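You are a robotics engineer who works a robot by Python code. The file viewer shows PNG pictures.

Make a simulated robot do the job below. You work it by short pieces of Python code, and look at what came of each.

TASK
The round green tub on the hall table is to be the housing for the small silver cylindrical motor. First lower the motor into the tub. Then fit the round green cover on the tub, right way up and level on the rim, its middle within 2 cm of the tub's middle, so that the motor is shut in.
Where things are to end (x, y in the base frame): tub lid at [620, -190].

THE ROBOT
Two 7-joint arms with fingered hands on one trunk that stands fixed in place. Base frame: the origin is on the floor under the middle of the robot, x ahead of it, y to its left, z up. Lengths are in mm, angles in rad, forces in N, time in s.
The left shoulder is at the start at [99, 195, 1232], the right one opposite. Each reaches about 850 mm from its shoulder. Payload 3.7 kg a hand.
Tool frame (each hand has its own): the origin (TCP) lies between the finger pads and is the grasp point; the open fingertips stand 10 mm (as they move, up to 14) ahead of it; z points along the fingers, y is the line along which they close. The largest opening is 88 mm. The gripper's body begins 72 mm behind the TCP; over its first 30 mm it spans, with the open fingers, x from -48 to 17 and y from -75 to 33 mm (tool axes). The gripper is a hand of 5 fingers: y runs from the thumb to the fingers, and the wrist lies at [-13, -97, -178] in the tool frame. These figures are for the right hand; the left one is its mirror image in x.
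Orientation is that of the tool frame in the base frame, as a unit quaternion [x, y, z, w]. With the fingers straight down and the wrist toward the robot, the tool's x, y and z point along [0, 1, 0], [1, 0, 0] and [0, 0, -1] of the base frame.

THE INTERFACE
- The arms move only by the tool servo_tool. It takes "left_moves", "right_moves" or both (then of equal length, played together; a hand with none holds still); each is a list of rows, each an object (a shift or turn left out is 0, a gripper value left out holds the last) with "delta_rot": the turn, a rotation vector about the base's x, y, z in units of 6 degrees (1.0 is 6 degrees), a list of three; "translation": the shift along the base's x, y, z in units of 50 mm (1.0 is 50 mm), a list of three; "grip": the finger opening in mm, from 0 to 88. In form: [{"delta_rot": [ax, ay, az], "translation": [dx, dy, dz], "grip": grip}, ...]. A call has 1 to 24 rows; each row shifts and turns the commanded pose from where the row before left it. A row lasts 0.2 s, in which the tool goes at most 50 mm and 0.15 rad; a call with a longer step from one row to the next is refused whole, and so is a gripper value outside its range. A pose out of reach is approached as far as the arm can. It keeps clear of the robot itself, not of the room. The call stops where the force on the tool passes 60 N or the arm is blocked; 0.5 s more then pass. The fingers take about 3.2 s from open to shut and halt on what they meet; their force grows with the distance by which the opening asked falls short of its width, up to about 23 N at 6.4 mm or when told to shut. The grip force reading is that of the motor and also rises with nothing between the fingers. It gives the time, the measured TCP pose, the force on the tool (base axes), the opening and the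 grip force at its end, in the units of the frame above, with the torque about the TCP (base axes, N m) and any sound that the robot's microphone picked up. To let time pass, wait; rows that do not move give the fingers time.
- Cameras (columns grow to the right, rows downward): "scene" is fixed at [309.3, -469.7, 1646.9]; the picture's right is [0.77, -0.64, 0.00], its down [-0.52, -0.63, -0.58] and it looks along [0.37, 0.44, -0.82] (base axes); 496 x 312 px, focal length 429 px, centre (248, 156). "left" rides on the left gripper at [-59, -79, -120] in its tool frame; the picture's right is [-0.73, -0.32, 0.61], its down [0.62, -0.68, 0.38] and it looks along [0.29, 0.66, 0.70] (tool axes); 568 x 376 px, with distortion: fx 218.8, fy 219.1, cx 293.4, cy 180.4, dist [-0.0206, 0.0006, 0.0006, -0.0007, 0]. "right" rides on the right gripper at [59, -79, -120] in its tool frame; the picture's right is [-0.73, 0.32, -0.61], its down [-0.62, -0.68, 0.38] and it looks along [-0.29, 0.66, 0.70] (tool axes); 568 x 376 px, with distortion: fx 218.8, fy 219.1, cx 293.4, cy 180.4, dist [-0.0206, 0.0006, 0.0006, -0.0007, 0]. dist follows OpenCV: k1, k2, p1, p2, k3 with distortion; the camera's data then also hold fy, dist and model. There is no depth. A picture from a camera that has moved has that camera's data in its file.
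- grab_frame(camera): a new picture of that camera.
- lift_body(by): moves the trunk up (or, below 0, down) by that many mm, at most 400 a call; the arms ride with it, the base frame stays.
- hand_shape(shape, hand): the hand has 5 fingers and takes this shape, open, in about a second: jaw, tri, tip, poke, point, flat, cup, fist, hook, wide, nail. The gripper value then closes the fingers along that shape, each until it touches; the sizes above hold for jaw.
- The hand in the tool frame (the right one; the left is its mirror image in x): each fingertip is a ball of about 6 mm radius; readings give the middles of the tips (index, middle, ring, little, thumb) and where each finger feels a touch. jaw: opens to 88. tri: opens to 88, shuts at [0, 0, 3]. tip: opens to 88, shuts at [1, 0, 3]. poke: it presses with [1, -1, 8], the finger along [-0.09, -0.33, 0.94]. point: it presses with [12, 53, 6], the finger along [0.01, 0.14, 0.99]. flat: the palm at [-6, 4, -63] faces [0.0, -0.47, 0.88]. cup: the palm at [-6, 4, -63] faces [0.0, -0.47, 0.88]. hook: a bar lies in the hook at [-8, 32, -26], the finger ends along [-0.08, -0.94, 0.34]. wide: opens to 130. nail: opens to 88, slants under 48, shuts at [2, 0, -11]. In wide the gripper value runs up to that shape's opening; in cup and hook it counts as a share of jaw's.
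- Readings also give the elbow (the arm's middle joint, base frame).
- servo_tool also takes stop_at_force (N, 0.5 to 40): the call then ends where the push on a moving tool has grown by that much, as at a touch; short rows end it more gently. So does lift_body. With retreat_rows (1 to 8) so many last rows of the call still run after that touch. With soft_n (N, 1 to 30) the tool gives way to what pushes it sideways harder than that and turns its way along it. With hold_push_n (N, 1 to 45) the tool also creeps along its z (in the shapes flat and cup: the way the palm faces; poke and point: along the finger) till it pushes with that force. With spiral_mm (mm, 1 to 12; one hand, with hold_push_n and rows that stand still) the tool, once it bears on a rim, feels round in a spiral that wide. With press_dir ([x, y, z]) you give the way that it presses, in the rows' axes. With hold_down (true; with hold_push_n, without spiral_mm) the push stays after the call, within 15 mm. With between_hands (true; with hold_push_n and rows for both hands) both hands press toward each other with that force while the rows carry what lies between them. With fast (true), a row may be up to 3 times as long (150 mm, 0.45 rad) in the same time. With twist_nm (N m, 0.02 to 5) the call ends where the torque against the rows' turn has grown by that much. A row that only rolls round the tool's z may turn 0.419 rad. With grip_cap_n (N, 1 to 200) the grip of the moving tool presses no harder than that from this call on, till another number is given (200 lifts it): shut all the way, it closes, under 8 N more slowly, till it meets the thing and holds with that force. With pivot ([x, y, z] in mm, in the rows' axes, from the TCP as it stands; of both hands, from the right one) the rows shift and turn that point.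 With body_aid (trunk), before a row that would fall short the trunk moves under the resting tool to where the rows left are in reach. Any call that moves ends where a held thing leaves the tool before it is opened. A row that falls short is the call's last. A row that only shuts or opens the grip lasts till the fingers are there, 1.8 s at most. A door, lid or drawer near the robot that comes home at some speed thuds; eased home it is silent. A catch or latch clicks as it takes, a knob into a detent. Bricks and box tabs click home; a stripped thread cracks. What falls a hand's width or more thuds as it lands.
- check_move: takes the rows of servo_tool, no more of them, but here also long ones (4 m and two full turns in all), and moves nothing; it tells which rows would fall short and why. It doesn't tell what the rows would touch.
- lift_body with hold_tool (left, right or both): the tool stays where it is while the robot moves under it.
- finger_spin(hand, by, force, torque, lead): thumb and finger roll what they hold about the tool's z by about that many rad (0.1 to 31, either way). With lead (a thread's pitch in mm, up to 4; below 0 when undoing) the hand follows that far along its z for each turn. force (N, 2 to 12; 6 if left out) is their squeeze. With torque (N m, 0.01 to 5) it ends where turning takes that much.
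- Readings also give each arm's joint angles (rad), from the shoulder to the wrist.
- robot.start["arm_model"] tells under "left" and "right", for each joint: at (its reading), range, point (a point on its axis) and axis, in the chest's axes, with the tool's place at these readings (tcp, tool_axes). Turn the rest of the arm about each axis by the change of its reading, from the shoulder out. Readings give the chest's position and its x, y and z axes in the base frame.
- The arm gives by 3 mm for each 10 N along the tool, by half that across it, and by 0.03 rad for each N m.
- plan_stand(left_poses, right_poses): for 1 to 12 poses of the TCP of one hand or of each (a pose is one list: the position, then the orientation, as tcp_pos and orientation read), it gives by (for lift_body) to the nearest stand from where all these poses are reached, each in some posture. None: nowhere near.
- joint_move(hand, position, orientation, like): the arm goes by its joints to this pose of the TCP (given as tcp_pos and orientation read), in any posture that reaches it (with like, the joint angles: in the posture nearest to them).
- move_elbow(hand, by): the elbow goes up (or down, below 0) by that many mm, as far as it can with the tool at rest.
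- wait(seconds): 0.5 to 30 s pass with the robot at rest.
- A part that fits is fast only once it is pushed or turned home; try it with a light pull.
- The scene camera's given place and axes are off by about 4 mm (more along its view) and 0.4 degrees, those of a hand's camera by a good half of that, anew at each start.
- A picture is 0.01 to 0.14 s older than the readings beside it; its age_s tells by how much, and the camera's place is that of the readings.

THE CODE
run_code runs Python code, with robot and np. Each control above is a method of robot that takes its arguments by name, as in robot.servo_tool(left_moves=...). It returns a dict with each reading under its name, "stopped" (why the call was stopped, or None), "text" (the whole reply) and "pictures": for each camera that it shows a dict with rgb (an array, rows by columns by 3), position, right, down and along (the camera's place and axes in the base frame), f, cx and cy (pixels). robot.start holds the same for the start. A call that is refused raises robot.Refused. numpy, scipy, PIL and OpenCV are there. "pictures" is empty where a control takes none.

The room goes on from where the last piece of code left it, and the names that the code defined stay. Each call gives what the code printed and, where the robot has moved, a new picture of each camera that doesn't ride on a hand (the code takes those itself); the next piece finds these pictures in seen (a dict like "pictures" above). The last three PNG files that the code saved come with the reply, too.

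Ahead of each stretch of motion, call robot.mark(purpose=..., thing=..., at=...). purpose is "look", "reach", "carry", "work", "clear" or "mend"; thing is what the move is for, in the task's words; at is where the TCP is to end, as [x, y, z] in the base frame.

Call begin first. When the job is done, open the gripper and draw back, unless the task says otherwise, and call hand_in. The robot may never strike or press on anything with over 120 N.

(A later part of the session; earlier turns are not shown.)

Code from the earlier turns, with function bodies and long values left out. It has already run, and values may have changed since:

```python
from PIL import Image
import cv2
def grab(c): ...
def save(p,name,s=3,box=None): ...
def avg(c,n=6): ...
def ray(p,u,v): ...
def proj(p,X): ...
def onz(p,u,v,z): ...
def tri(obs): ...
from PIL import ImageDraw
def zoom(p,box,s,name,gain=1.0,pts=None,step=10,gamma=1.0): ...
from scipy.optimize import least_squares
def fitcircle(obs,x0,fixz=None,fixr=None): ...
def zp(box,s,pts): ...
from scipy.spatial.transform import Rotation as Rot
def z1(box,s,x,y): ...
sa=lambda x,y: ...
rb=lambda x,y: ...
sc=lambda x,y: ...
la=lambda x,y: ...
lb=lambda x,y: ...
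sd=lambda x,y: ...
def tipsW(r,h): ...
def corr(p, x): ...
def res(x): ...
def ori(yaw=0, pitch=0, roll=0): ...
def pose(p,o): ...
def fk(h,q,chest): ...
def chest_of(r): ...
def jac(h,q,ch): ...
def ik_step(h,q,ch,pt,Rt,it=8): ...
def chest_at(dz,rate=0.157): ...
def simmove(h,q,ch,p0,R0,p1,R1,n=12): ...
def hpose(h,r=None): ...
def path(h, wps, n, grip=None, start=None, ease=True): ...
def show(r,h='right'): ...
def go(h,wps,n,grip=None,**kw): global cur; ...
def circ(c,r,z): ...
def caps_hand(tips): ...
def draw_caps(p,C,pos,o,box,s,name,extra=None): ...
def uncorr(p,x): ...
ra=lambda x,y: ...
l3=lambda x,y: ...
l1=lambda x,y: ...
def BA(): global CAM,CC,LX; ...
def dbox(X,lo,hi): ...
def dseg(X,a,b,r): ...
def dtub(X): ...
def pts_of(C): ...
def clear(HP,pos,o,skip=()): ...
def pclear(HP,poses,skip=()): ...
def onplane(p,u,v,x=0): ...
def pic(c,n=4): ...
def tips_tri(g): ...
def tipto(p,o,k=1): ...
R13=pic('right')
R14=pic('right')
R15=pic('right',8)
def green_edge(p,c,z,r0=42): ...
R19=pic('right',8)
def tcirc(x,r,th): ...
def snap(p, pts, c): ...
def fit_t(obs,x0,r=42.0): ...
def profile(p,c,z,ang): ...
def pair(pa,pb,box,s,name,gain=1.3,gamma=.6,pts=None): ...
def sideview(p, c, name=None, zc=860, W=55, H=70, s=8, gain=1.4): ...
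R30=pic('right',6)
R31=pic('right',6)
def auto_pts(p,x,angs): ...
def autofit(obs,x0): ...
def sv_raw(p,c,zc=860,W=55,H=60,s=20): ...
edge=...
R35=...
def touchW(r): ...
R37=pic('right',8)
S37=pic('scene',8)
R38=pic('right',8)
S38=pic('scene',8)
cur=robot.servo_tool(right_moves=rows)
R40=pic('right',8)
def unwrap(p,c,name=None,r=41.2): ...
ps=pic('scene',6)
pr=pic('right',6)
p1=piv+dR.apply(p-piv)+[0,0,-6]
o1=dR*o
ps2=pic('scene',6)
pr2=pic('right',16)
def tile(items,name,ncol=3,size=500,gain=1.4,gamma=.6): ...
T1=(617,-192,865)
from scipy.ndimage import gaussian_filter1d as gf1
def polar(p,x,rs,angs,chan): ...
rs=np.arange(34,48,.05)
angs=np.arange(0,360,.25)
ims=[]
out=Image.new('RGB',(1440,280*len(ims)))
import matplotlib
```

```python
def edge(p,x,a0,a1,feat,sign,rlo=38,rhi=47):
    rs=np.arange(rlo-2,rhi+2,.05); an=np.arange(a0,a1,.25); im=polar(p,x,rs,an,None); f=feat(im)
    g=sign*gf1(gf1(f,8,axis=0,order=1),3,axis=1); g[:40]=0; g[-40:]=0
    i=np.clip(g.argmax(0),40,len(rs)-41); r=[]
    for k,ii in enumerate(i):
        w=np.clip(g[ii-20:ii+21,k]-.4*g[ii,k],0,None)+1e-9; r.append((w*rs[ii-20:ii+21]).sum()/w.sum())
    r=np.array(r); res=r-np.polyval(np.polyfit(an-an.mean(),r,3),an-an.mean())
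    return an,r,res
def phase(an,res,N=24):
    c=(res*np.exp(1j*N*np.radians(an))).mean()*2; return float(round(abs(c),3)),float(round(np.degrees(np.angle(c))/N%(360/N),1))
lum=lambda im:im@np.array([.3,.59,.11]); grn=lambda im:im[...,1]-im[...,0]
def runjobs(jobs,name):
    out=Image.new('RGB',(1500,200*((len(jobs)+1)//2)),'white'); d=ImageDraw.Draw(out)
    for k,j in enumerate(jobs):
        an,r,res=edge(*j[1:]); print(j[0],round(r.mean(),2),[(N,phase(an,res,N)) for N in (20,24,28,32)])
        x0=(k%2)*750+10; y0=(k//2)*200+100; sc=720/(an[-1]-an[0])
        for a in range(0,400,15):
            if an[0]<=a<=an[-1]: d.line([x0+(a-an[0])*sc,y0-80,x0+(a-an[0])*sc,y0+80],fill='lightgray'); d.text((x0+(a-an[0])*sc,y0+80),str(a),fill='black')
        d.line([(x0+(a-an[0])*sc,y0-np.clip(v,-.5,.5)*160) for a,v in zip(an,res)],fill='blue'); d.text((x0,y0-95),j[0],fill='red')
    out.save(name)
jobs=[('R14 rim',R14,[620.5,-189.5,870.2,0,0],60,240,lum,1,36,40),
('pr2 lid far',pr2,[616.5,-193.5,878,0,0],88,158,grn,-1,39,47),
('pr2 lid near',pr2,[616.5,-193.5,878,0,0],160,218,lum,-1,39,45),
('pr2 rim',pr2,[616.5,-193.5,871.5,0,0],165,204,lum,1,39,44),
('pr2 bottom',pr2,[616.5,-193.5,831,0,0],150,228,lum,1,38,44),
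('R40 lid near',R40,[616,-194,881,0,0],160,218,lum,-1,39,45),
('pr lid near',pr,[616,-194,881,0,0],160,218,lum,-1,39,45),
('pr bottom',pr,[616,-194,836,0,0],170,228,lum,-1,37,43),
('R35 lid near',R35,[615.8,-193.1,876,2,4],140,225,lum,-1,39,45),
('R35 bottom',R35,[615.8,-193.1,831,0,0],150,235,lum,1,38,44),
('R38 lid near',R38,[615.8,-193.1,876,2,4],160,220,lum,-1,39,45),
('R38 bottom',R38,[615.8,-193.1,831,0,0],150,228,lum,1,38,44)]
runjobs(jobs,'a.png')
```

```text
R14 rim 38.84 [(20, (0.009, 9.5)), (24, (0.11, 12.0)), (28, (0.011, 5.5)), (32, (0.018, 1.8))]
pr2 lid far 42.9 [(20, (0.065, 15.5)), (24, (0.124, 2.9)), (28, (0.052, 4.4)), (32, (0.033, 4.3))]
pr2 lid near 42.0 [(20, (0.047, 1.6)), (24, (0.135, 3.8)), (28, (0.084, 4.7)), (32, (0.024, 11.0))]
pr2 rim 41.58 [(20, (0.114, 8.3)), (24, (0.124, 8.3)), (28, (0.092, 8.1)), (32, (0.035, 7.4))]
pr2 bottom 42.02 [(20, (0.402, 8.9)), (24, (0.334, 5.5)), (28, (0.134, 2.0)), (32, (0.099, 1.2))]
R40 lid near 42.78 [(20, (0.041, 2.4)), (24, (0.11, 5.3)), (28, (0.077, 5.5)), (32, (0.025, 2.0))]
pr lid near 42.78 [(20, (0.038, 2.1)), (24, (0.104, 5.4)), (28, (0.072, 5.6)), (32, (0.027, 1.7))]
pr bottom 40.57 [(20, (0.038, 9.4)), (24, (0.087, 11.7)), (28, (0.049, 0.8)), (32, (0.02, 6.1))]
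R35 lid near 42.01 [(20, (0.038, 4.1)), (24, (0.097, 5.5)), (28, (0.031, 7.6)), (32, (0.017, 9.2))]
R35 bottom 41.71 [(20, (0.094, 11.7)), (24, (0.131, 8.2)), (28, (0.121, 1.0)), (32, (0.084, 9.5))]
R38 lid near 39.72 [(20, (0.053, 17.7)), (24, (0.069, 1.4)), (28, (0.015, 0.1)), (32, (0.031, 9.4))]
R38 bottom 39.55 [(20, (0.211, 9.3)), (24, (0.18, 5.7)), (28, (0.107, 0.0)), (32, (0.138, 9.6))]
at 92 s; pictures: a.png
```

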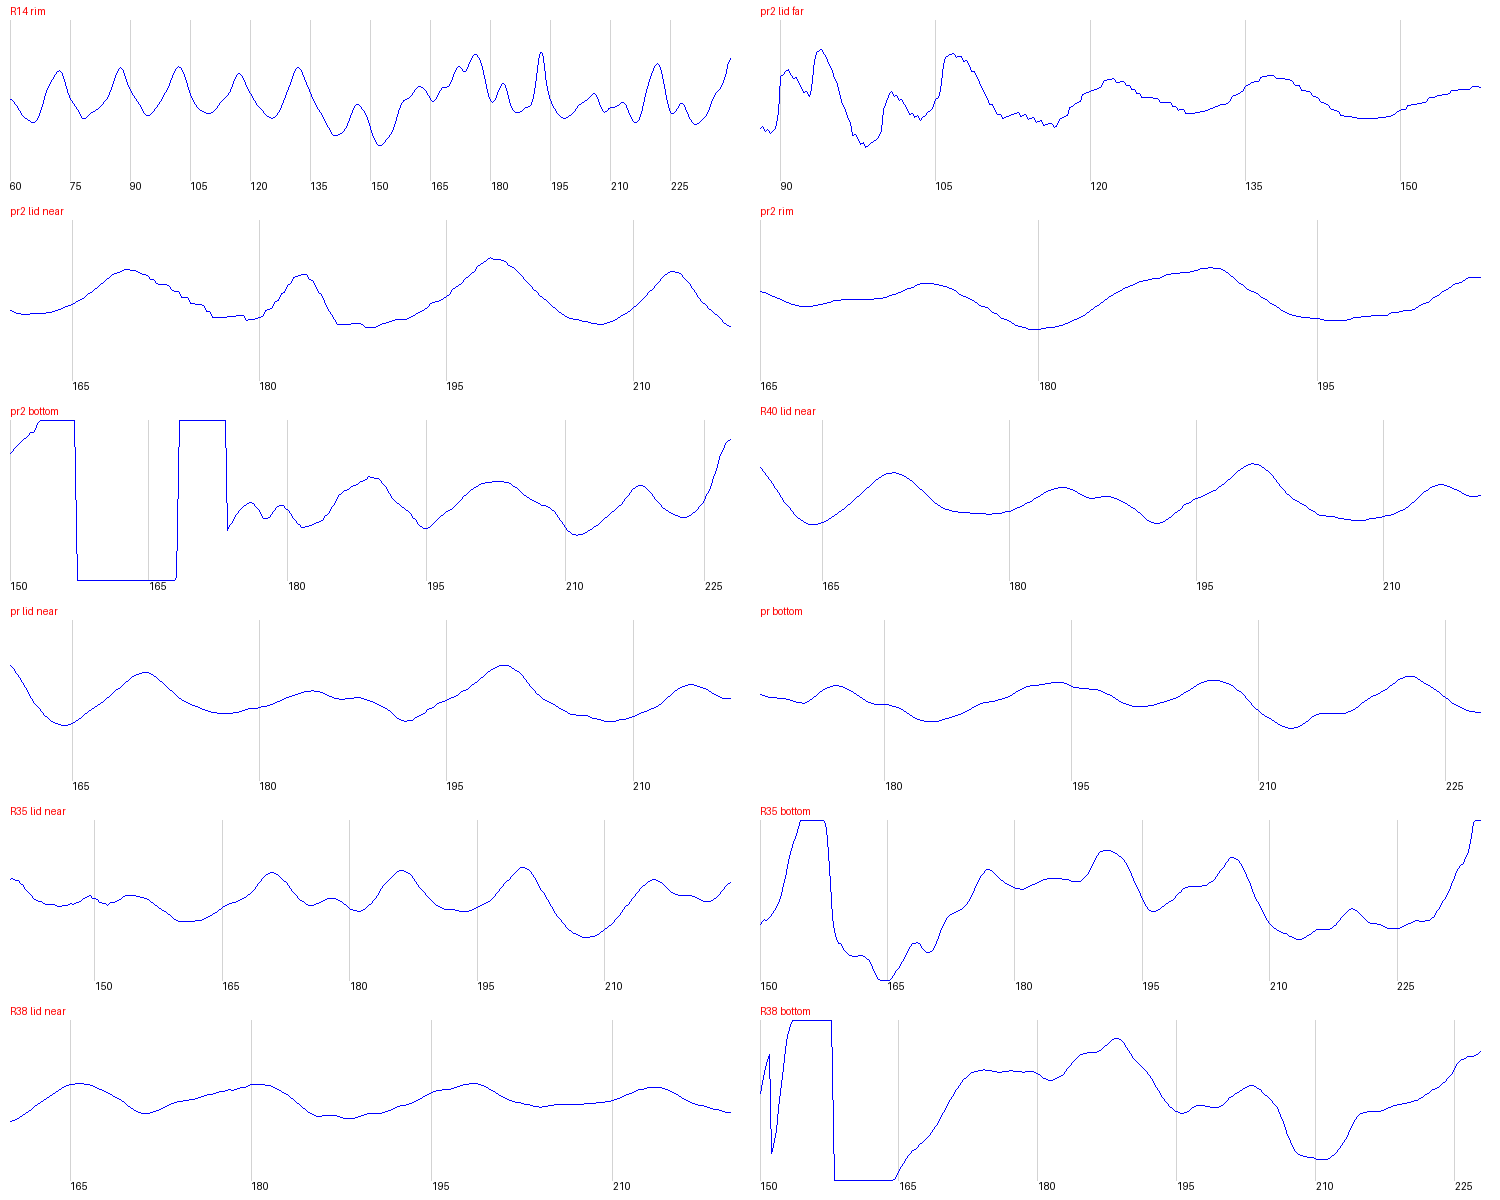

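```python
def strip(p,c,a0=160,a1=232,z0=866,z1=883,r=41.2,s=22,gamma=.5,gain=1.7):
    ang=np.radians(np.linspace(a0,a1,int((a1-a0)*.72*s))); z=np.arange(z1,z0,-1/s); A,Z=np.meshgrid(ang,z)
    X=np.stack([c[0]+r*np.cos(A),c[1]+r*np.sin(A),Z],-1); uv=proj(p,X.reshape(-1,3)).reshape(*A.shape,2).astype(np.float32)
    raw=cv2.remap(p['rgb'].astype(np.float32),uv[...,0],uv[...,1],cv2.INTER_CUBIC)
    im=Image.fromarray(np.clip((np.clip(raw,0,255)/255.)**gamma*255*gain,0,255).astype(np.uint8)); d=ImageDraw.Draw(im)
    for zz in range(z0+1,z1,2): d.text((0,(z1-zz)*s-5),str(zz),fill='red')
    for a in range(a0,a1,5): d.text(((a-a0)*.72*s,0),str(a),fill='black')
    return im,raw
a,raw=strip(pr2,(616.5,-193.5)); b,_=strip(R30,(617,-191),100,172); c,_=strip(R31,(617,-191),100,172); d_,_=strip(R19,(619.3,-189.2),105,177,866,890)
out=Image.new('RGB',(a.width,a.height*3+d_.height))
for i,im in enumerate([a,b,c,d_]): out.paste(im,(0,i*a.height))
out.save('a.png')
for az in (185,200,210,218):
    print(az); print(np.c_[np.arange(883,866,-1/22)[::22],raw[::22,int((az-160)*.72*22)]].round(0).astype(int).T)
```

```text
185
[[883 882 881 880 879 878 877 876 875 874 873 872 871 870 869 868 867]
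 [ 46  47  49  50  53  50  33  21  12   2   2   9  24  40  49  50  50]
 [105 106 107 109 110 101  75  51  30  10   5  11  26  43  52  53  53]
 [ 36  36  37  39  42  39  23  12   5   0   0   0   8  17  21  21  20]]
200
[[883 882 881 880 879 878 877 876 875 874 873 872 871 870 869 868 867]
 [ 46  45  46  47  55  57  35  20  11   0   3  12  27  42  47  48  49]
 [103 102 103 103 108 104  74  48  28   7   5  14  30  45  50  52  52]
 [ 35  35  36  37  45  46  24  10   4   0   0   2  10  18  19  19  19]]
210
[[883 882 881 880 879 878 877 876 875 874 873 872 871 870 869 868 867]
 [ 42  42  42  45  59  54  28  20  16  10  14  22  34  40  42  43  43]
 [ 96  96  96  98 106  94  59  41  27  16  19  27  37  43  43  44  45]
 [ 32  32  33  35  48  43  18   9   6   1   4   8  13  15  15  14  15]]
218
[[883 882 881 880 879 878 877 876 875 874 873 872 871 870 869 868 867]
 [ 22  23  25  25  36  35  18  15  10   4   9  16  24  32  33  33  33]
 [ 61  61  63  65  73  70  47  36  20   8  10  17  25  32  34  34  35]
 [ 15  16  17  18  28  27  11   8   4   0   3   6   8  11  11  10  11]]
at 92 s; pictures: a.png
```

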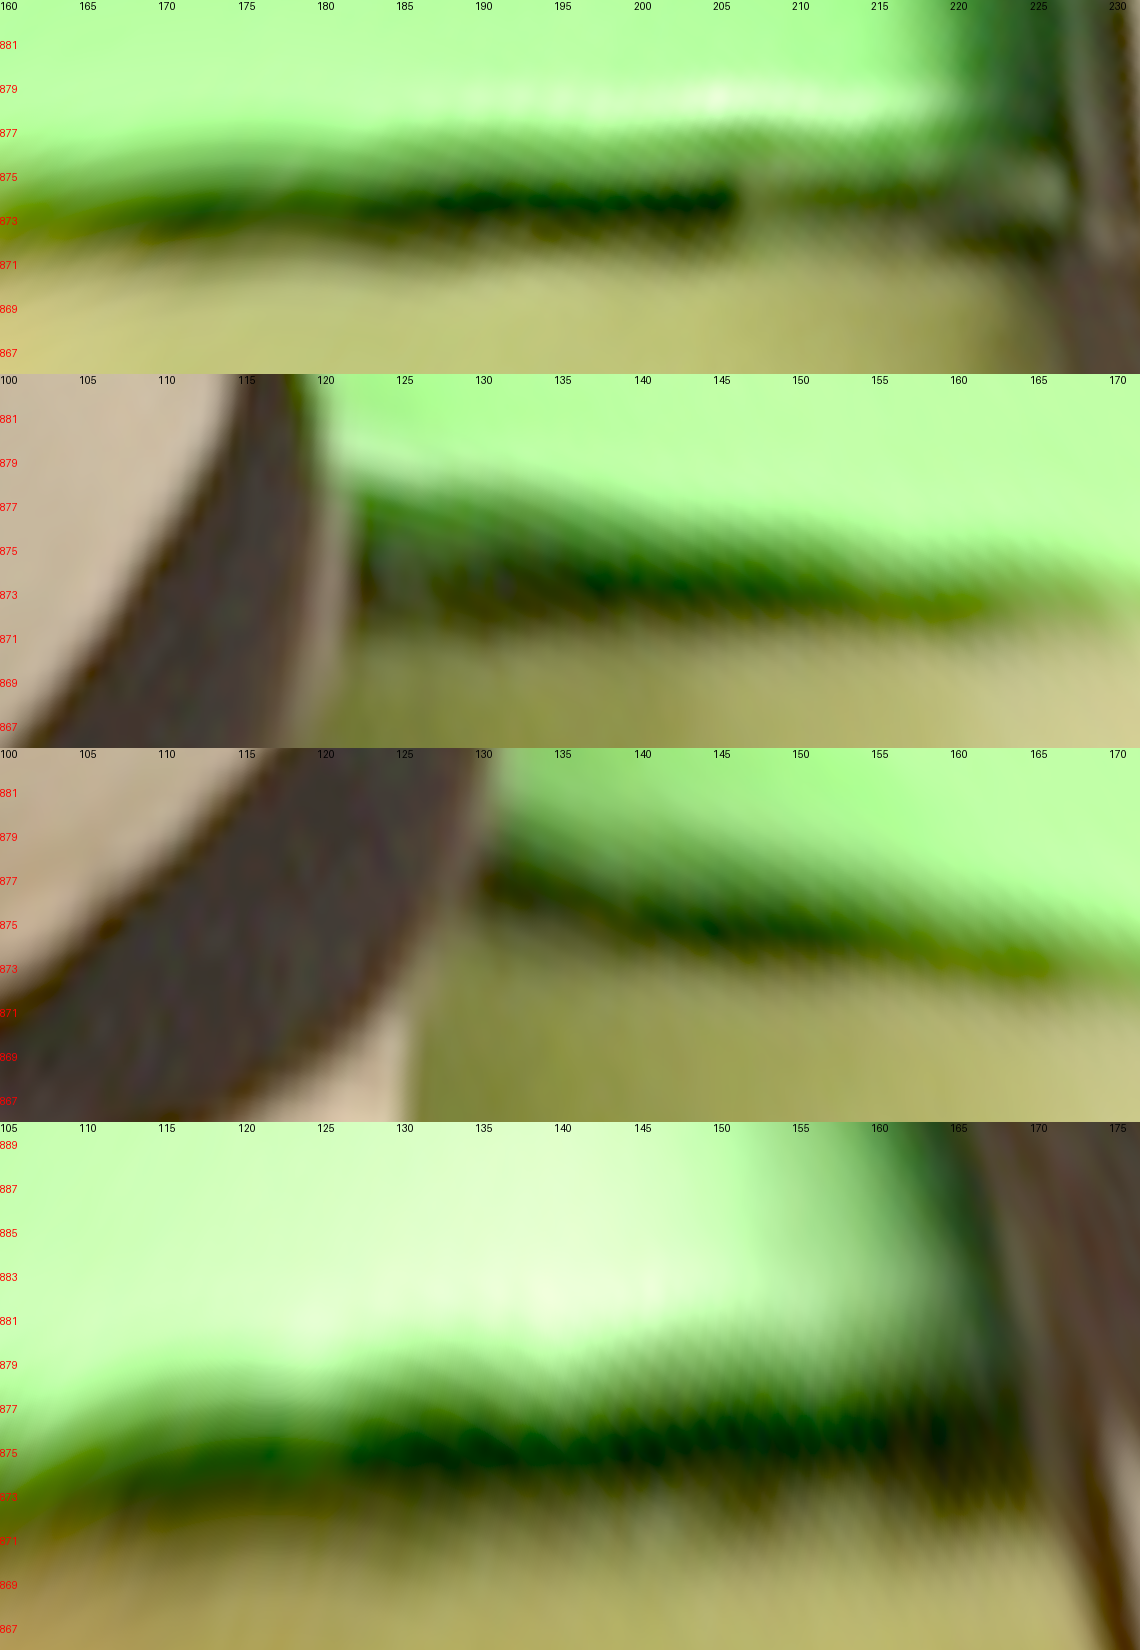

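```python
L_=[strip(globals()[n],(616.2,-193.7),150,232,864,886,s=16,gamma=.7,gain=1.7)[0] for n in ('R36','R37','R38','R39','pr','pr2')]
out=Image.new('RGB',(L_[0].width*2,L_[0].height*3))
for i,im in enumerate(L_): out.paste(im,((i//3)*im.width,(i%3)*im.height))
out.save('a.png')
tile([(n,(616,-194,860),55) for n in ['R37','R38','R39','pr','pr2','R36']],'b.png',3,620,gain=1.5)
```

```text
at 92 s; pictures: a.png, b.png
```

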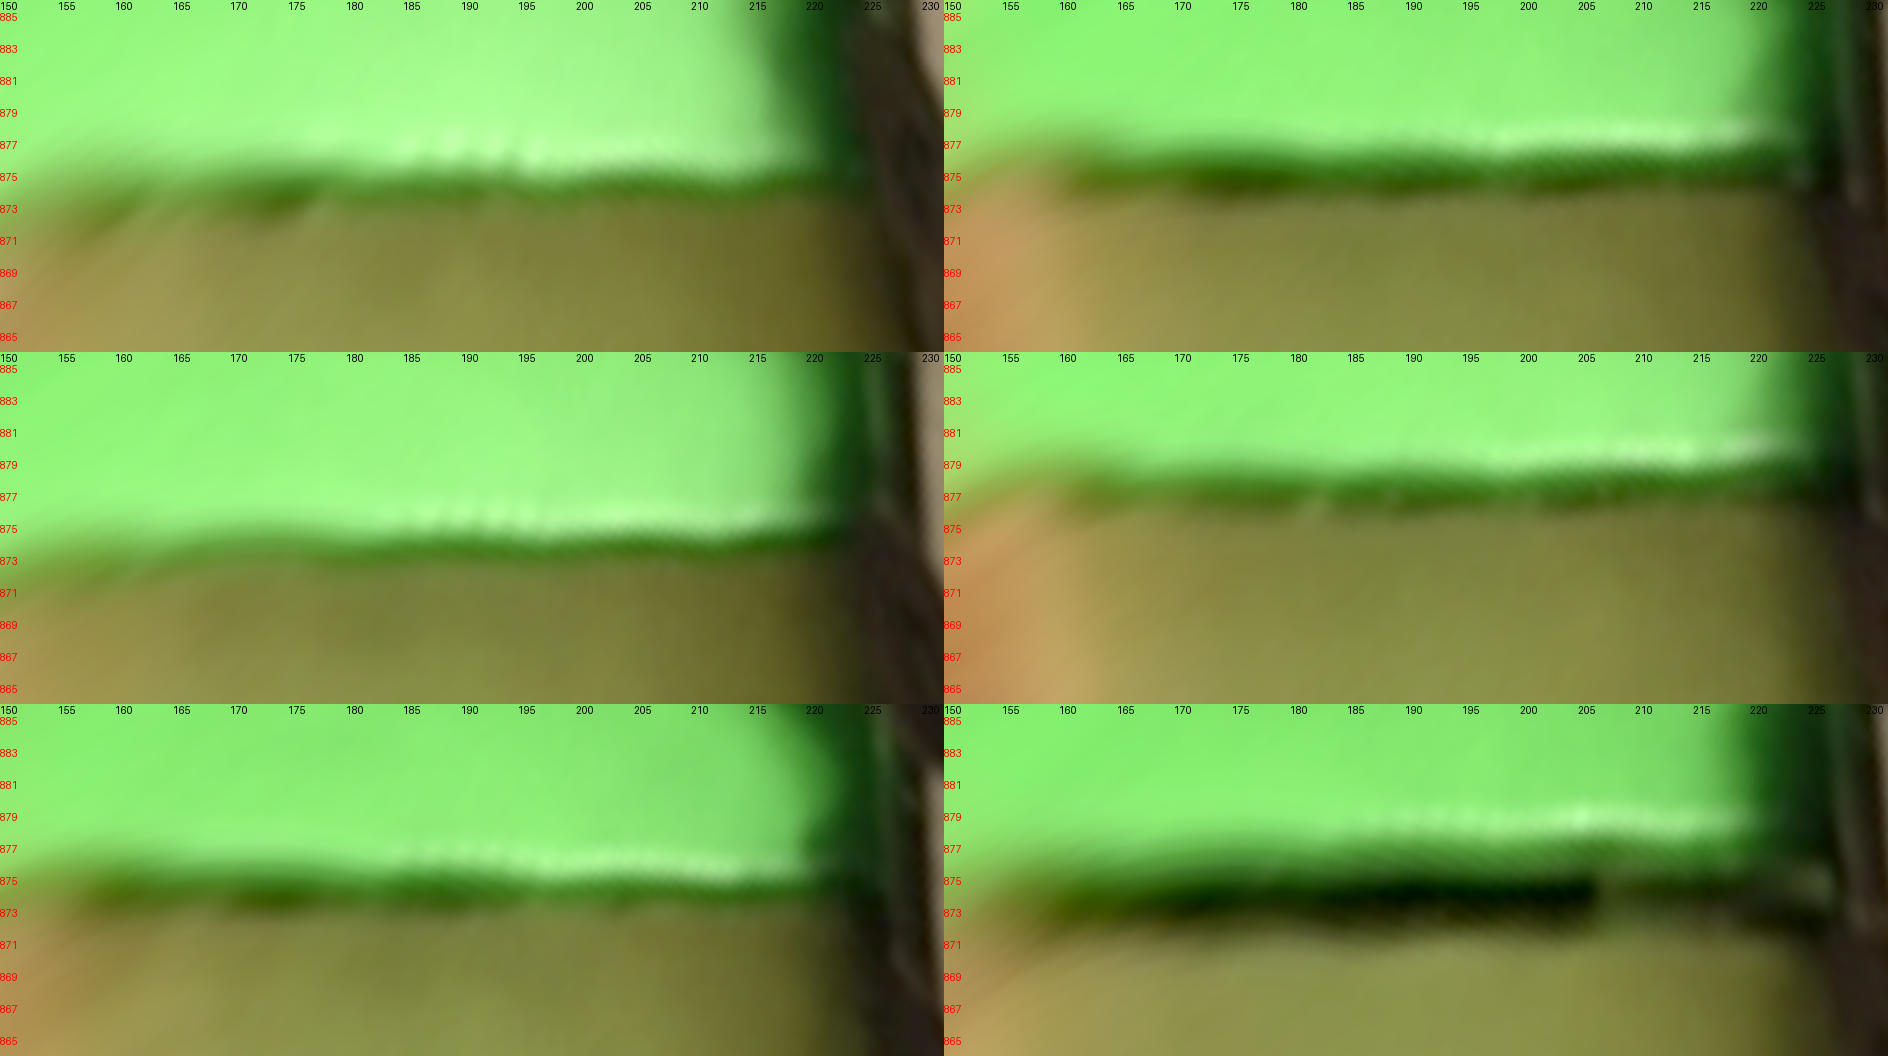

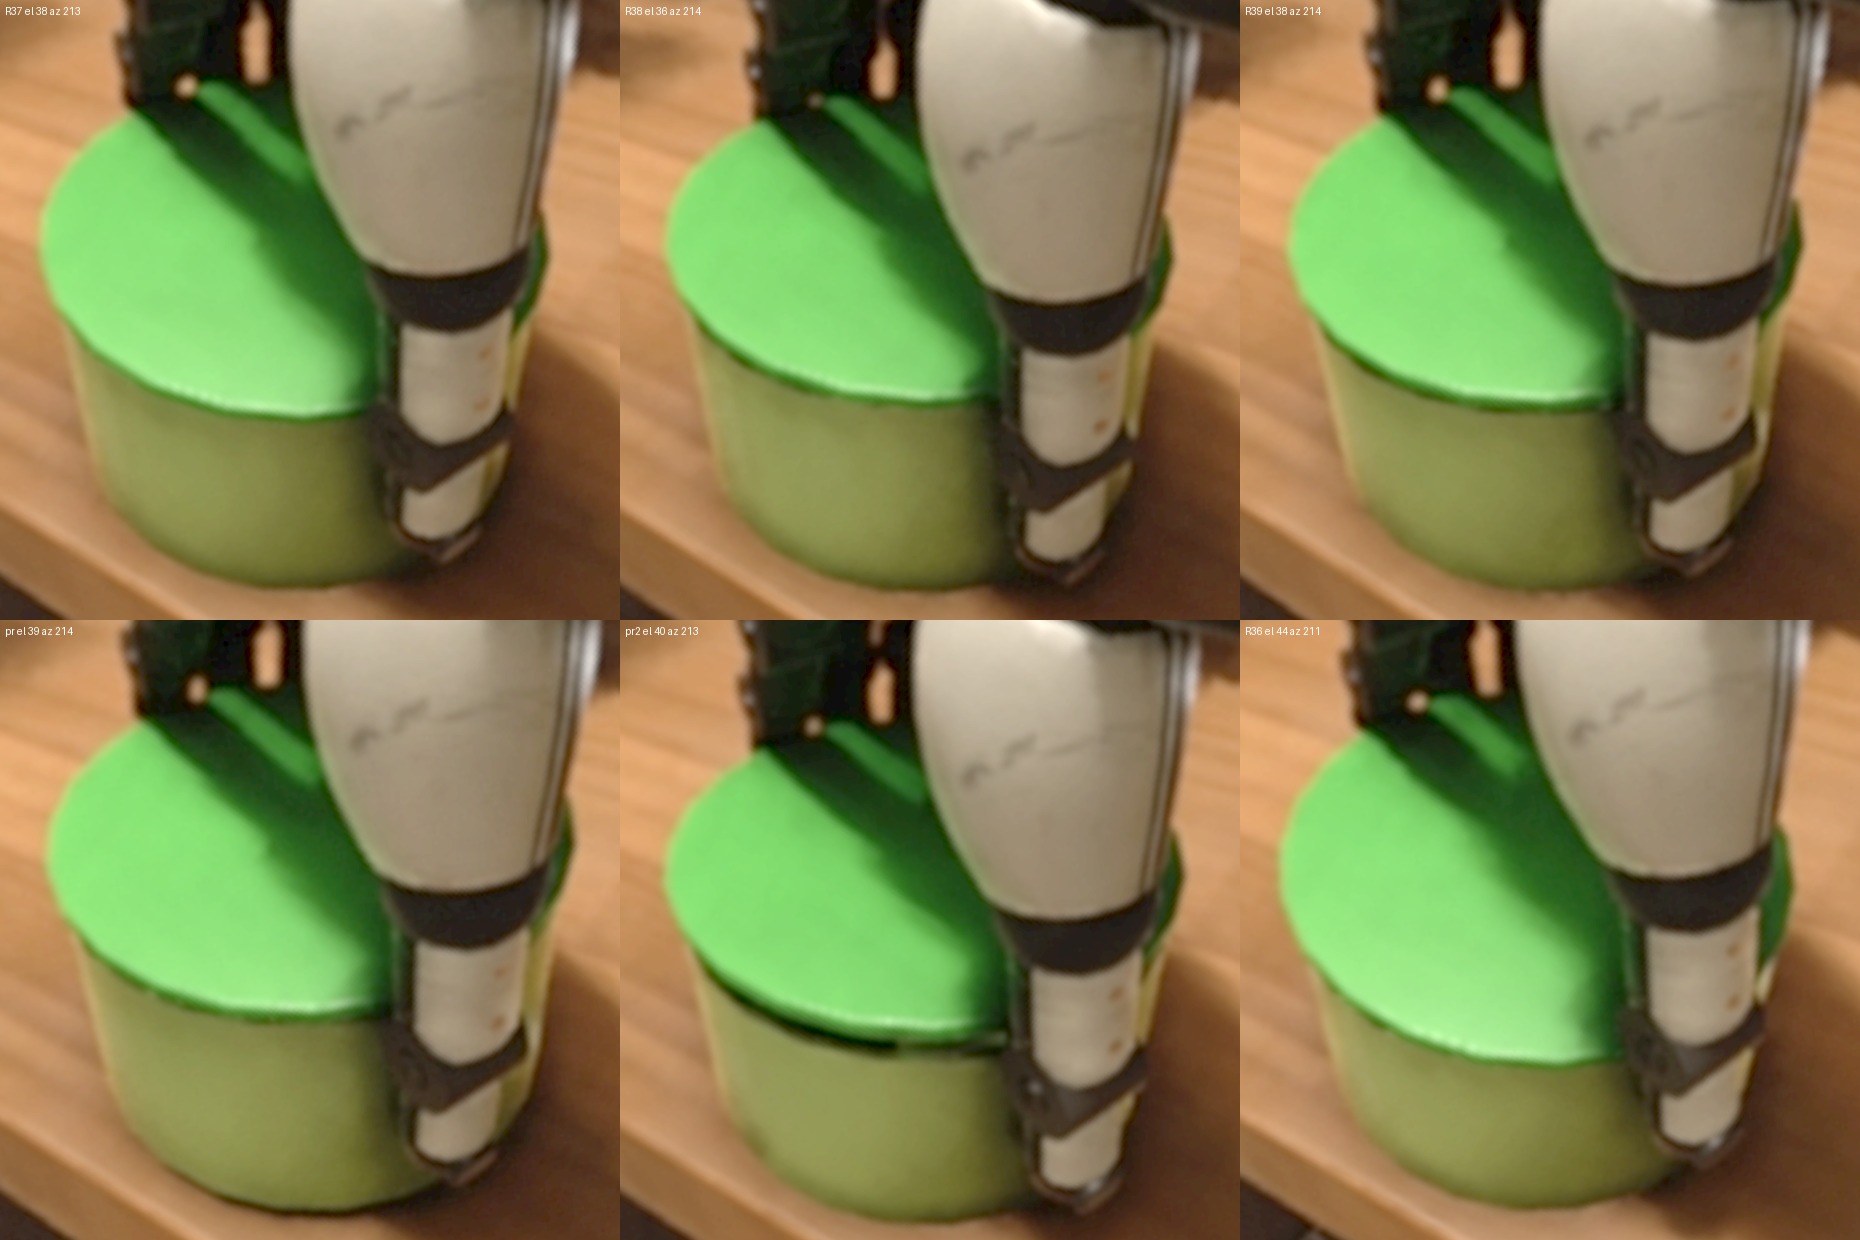

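```python
cmd=[p1.copy(),o1]
def go2(wps,n,grip=None,**kw):
    global cur,cmd
    rows,poses=path('right',wps,n,grip,start=tuple(cmd)); cur=robot.servo_tool(right_moves=rows,**kw); cmd=list(poses[-1])
    print('\n'.join(l for l in cur['text'].split('\n') if not l.startswith(('left_','chest','trunk','right joints','right_joint','right_shape'))), cur['stopped']); return cur
uf=np.array([np.cos(np.radians(64)),np.sin(np.radians(64)),0]); axp=np.array([uf[1],-uf[0],0])
C=np.array([616.5,-193.5,877.5])
pa=cmd[0]+[0.4,-0.2,6.5]; oa=cmd[1]
dR=Rot.from_rotvec(-axp*np.radians(3.0))*Rot.from_euler('z',5,degrees=True)
pb=C+dR.apply(pa-C)-2.0*uf; ob=dR*oa
dRm=Rot.from_rotvec(-axp*np.radians(0.6))*Rot.from_euler('z',3,degrees=True)
pm=C+dRm.apply(pa-C)-1.7*uf+[0,0,.3]
print(pa,pm,pb)
robot.mark(purpose='mend',thing='round green cover',at=[float(v) for v in pb])
go2([(pa,oa),(pm,dRm*oa),(pb,ob)],9)
print(touchW(cur))
R41=pic('right',12); S41=pic('scene',6)
tile([(n,(616,-194,860),55) for n in ['pr2','R41','S41']],'b.png',3,620,gain=1.5)
runjobs([('lid far',R41,[615.6,-195.3,880,-1.3,-2.7],88,158,grn,-1,39,47),('lid near',R41,[615.6,-195.3,880,-1.3,-2.7],160,222,lum,-1,39,45),
('rim',R41,[616.5,-193.5,871.5,0,0],165,208,lum,1,39,44),('bottom',R41,[616.5,-193.5,831,0,0],178,228,lum,1,38,44)],'a.png')
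strip(R41,(616.2,-193.7),150,240,864,888,s=16,gamma=.7)[0].save('c.png')
```

```text
[ 613.67078419 -193.51916488  870.64328944] [ 612.89899105 -195.25962499  870.95820435] [ 612.65005295 -195.88398183  870.72980762]
time: 94.5
right_tcp_pos: [613.2, -196.1, 868.6]
right_orientation: [0.2, 0.975, 0.095, 0.016]
right_wrist_force: [0.1, 0.1, 1.1]
right_wrist_torque: [-0.02, -0.01, -0.02]
right_finger_gap: 82.3
right_gripper_force: 7.9
right_fingertips: [[5.2, 47.5, 2.8], [-9.9, 47.2, 3.5], [-22.9, 43.4, 0.0], [-34.9, 39.2, -12.0], [-1.3, -47.8, 2.1]]
right_touch: [[4.0, 42.5, 1.6], [-9.4, 44.0, 1.5], [-21.9, 40.6, -2.4], -, [0.5, -35.9, -18.1]]
right_elbow: [283.9, -425.9, 1027.1]
stops so far: 1 None
[(38.6, 875.2), (40.5, 875.5), (41.2, 878.6), (42.5, 879.5)]
lid far 39.41 [(20, (0.071, 13.4)), (24, (0.018, 13.1)), (28, (0.087, 0.2)), (32, (0.043, 11.2))]
lid near 44.3 [(20, (0.224, 6.9)), (24, (0.23, 4.2)), (28, (0.249, 2.4)), (32, (0.202, 1.2))]
rim 42.72 [(20, (0.196, 12.5)), (24, (0.124, 8.6)), (28, (0.116, 5.8)), (32, (0.107, 3.2))]
bottom 43.01 [(20, (0.069, 9.4)), (24, (0.12, 10.8)), (28, (0.087, 12.0)), (32, (0.005, 1.0))]
at 95 s; pictures: scene, b.png, a.png, c.png
```

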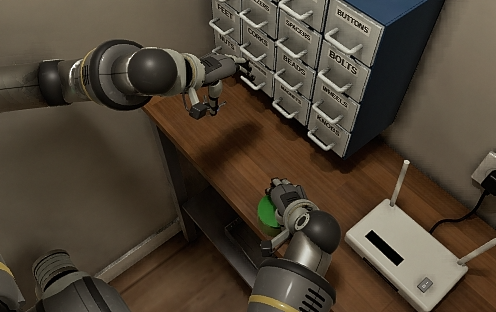

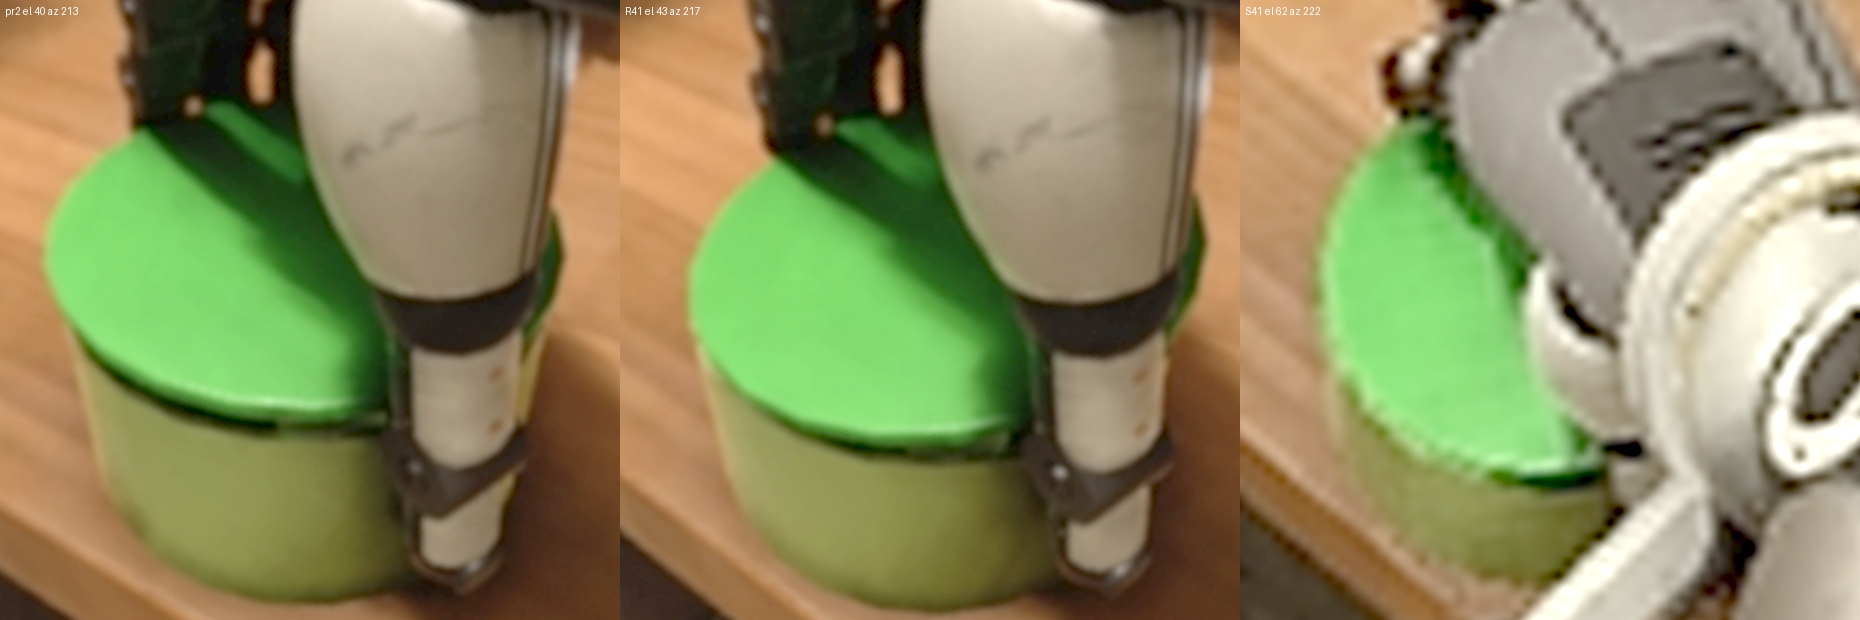

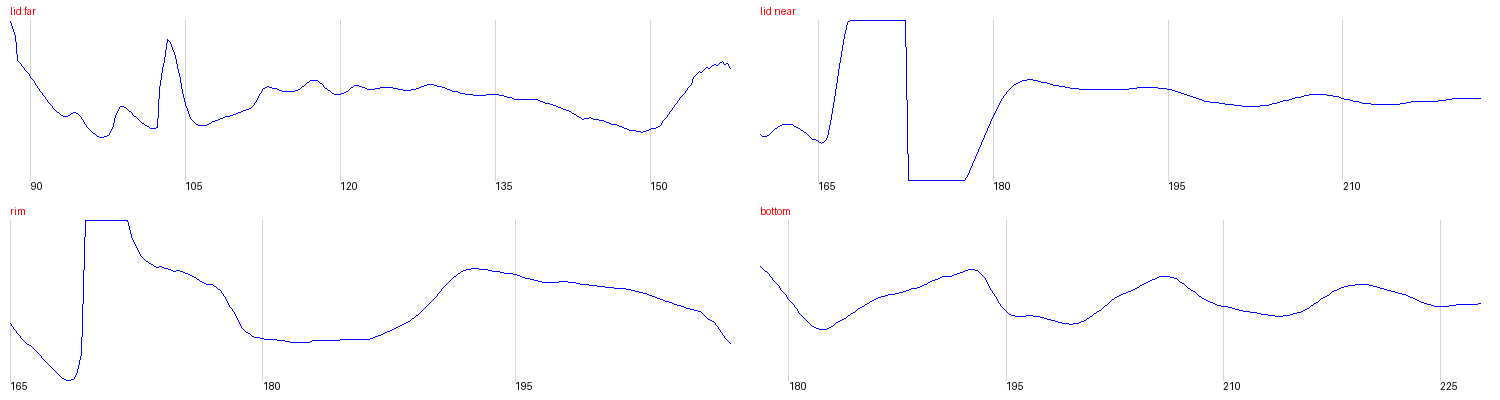

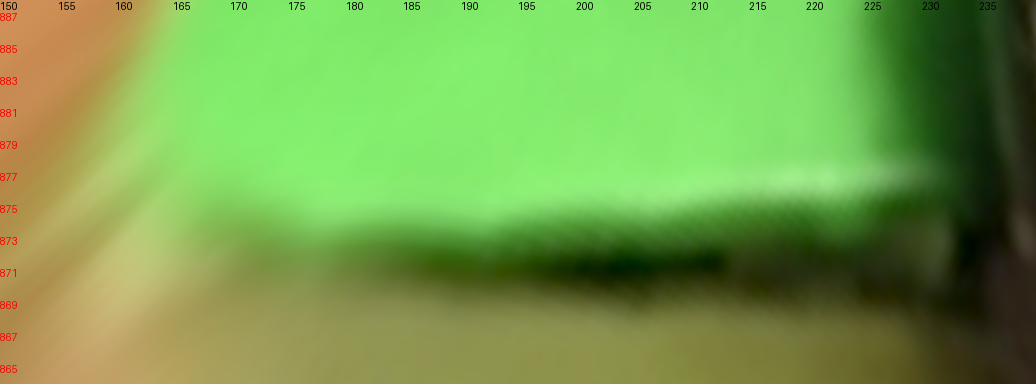

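```python
def edgepts(p,x,a0,a1,feat,sign,rlo,rhi,step=8):
    an,r,_=edge(p,x,a0,a1,feat,sign,rlo,rhi); an=an[4:-4:step]; r=r[4:-4:step]
    return proj(p,tcirc(np.array(x,float),r,np.radians(an)))
def planeres(p,uv,x):
    n=np.array([-np.tan(np.radians(x[3])),-np.tan(np.radians(x[4])),1.]); out=[];aa=[]
    for u,v in uv:
        o,d=ray(p,u,v); X=o+d*((x[:3]-o)@n)/(d@n); out.append(np.linalg.norm(X-x[:3])); aa.append(np.degrees(np.arctan2(X[1]-x[1],X[0]-x[0]))%360)
    return np.array(aa),np.array(out)
def lidfit(Rp,Sp,x0,R=42.,segs=None,name=None):
    x=np.array(x0,float)
    segs=segs or [(Rp,92,158,grn),(Rp,165,220,lum),(Rp,272,300,grn),(Sp,100,165,grn),(Sp,175,225,lum)]
    for it,w in enumerate((5,3,2,2)):
        obs=[(p,edgepts(p,x,a0,a1,f,-1,R-w,R+w)) for p,a0,a1,f in segs]
        f=lambda d:np.concatenate([(planeres(p,uv,x+d)[1]-R)*(1 if p is Rp else .6) for p,uv in obs])
        s=least_squares(f,np.zeros(5),loss='soft_l1',f_scale=.3); x=x+s.x
    if name:
        u,v=proj(Rp,x[None,:3])[0].astype(int); zoom(Rp,(u-80,v-75,u+75,v+90),6,name,1.3,gamma=.6,pts=np.concatenate([uv for p,uv in obs if p is Rp]))
    return x.round(1),s.fun.std().round(2)
x2=lidfit(pr2,ps2,[616.5,-193.5,878,0,0]); print('before',x2)
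print('pr',lidfit(pr,ps,[616,-194,882,2,2]))
print('R38',lidfit(R38,S38,[616,-194,877,2,2]))
print('R37',lidfit(R37,S37,[616,-194,877,2,2]))
x41,e=lidfit(R41,S41,[616,-196,877,0,-3],name='b.png'); print('now',x41,e)
runjobs([('lid far',R41,x41,92,160,grn,-1,40,44),('lid near',R41,x41,165,222,lum,-1,40,44),
('rim',R41,[616,-194.5,870.5,0,0],182,228,lum,1,40,44),('bottom',R41,[616,-194.5,831,0,0],178,228,lum,1,39,44)],'a.png')
a=sideview(pr2,(616.5,-193.5),s=6); b=sideview(R41,(616.5,-193.5),s=6); out=Image.new('RGB',(a.width*2,a.height)); out.paste(a,(0,0)); out.paste(b,(a.width,0)); out.save('c.png')
```

```text
before (array([ 617.5, -192.2,  878.2,    2. ,    0.9]), np.float64(0.41))
pr (array([ 617.2, -193.2,  883.5,    7.1,    2. ]), np.float64(0.31))
R38 (array([ 618.7, -190.7,  877.6,    5.1,    5.4]), np.float64(0.34))
R37 (array([ 618.3, -190.1,  877.6,    6.2,    6.2]), np.float64(0.38))
now [ 617.1 -195.4  876.5    3.8   -5.7] 0.45
lid far 41.71 [(20, (0.023, 7.2)), (24, (0.081, 10.6)), (28, (0.041, 0.3)), (32, (0.004, 9.4))]
lid near 41.98 [(20, (0.106, 8.2)), (24, (0.15, 9.3)), (28, (0.073, 9.8)), (32, (0.005, 4.4))]
rim 41.76 [(20, (0.068, 6.3)), (24, (0.102, 9.5)), (28, (0.105, 11.8)), (32, (0.064, 2.4))]
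bottom 42.35 [(20, (0.244, 5.7)), (24, (0.211, 6.8)), (28, (0.121, 4.5)), (32, (0.233, 4.8))]
at 95 s; pictures: b.png, a.png, c.png
```

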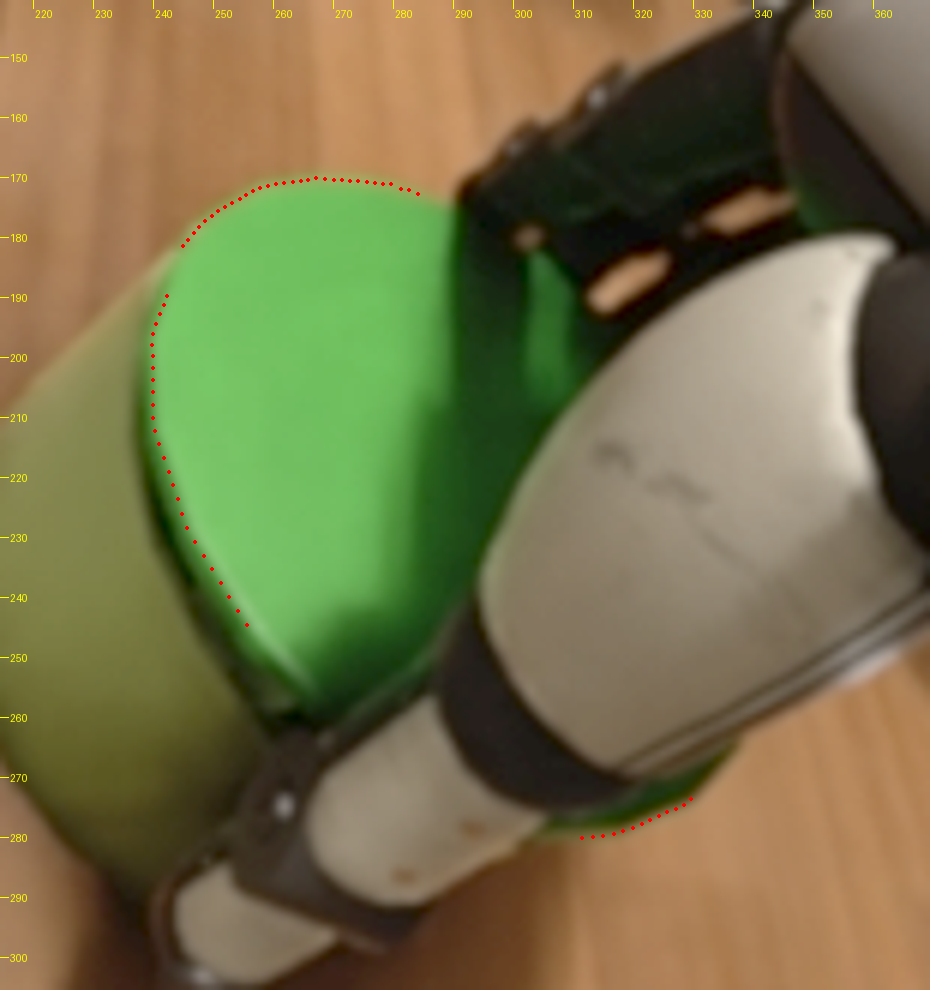

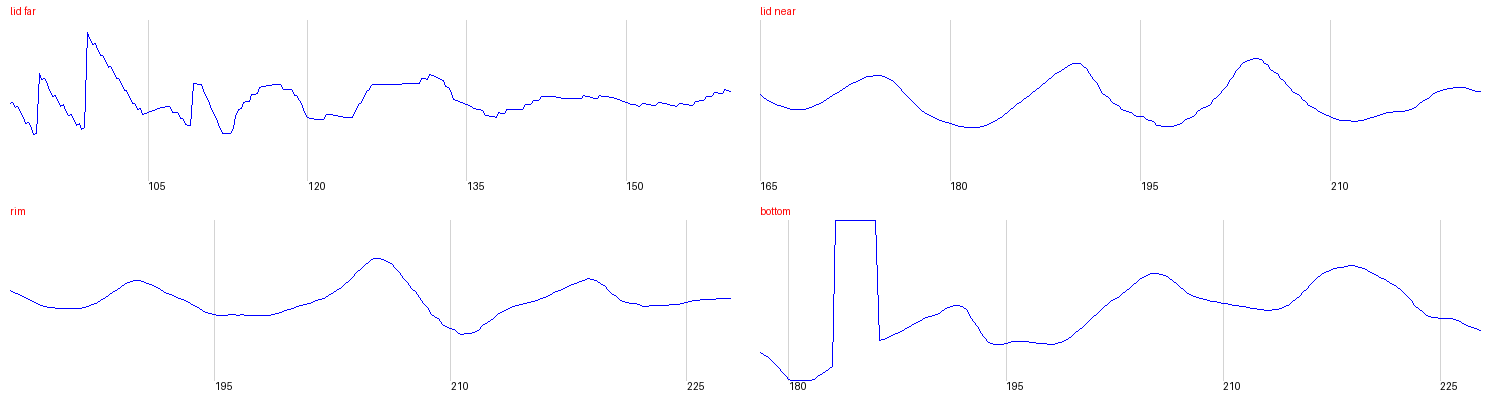

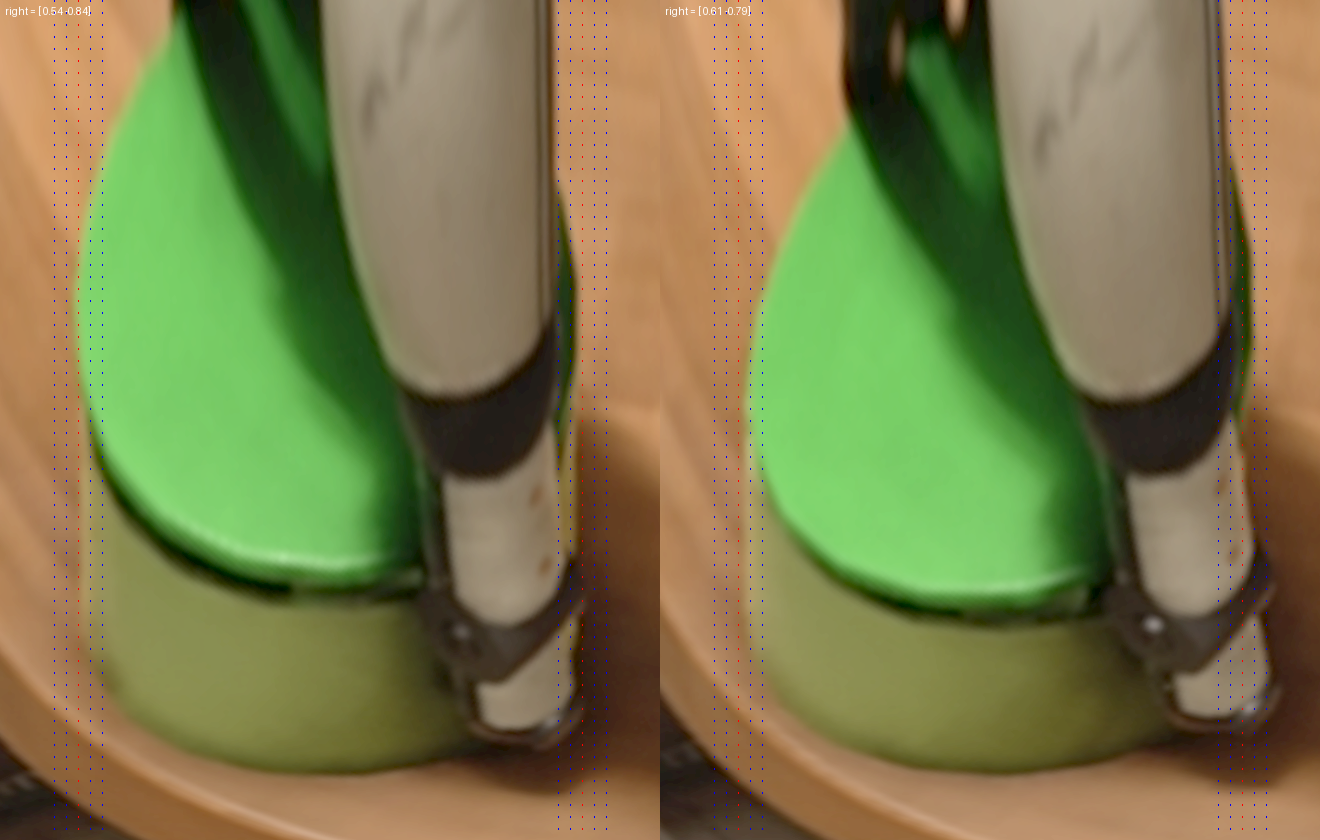

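```python
cmd=list(hpose('right')); p0,o0=cmd
uf=np.array([np.cos(np.radians(67)),np.sin(np.radians(67)),0]); ur=np.array([uf[1],-uf[0],0])
g=-3.8*uf+4.6*ur; rv=np.radians([-g[1],g[0],0]); print(g,np.degrees(rv))
C=np.array([616.5,-196,876.5]); ud=np.array([np.cos(np.radians(103)),np.sin(np.radians(103)),0])
def lp(s,d,dz):
    dR=Rot.from_rotvec(rv*s); return (C+dR.apply(p0-C)+ud*d+[0,0,dz],dR*o0)
W=[lp(0,0.8,0.8),lp(0.1,3.8,0.7),lp(0.55,5.6,-1.0),lp(1,6.3,-3.6)]
robot.mark(purpose='work',thing='round green cover',at=[float(v) for v in W[-1][0]])
go2(W,14)
print(touchW(cur))
R42=pic('right',12); S42=pic('scene',6)
x42,e=lidfit(R42,S42,[615.5,-189.5,875,1,0]); print('now',x42,e)
tile([(n,(616,-192,860),55) for n in ['R41','R42','S42']],'b.png',3,620,gain=1.5)
a=sideview(R41,(616.5,-193.5),s=6); b=sideview(R42,x42[:2],s=6); out=Image.new('RGB',(a.width*2,a.height)); out.paste(a,(0,0)); out.paste(b,(a.width,0)); out.save('c.png')
```

```text
[ 2.74954404 -5.29528163  0.        ] [5.29528163 2.74954404 0.        ]
time: 97.6
right_tcp_pos: [611.4, -189.0, 868.5]
right_orientation: [0.201, 0.97, 0.134, -0.013]
right_wrist_force: [-1.9, 1.5, 4.7]
right_wrist_torque: [-0.13, 0.0, 0.02]
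right_finger_gap: 81.7
right_gripper_force: 8.2
right_fingertips: [[6.0, 46.7, 3.2], [-9.5, 46.6, 3.1], [-22.9, 43.4, 0.0], [-34.9, 39.2, -12.0], [0.6, -48.0, 2.6]]
right_touch: [[4.9, 43.2, 1.7], [-8.3, 44.1, 2.9], [-21.0, 40.5, -1.9], -, [0.7, -35.2, -20.8]]
right_elbow: [282.1, -419.9, 1023.0]
stops so far: 1 None
[(45.3, 878.3), (45.6, 876.3), (43.9, 879.0), (37.7, 879.6)]
now [ 615.2 -187.8  876.6    2.6   -2.2] 0.39
at 98 s; pictures: scene, b.png, c.png
```

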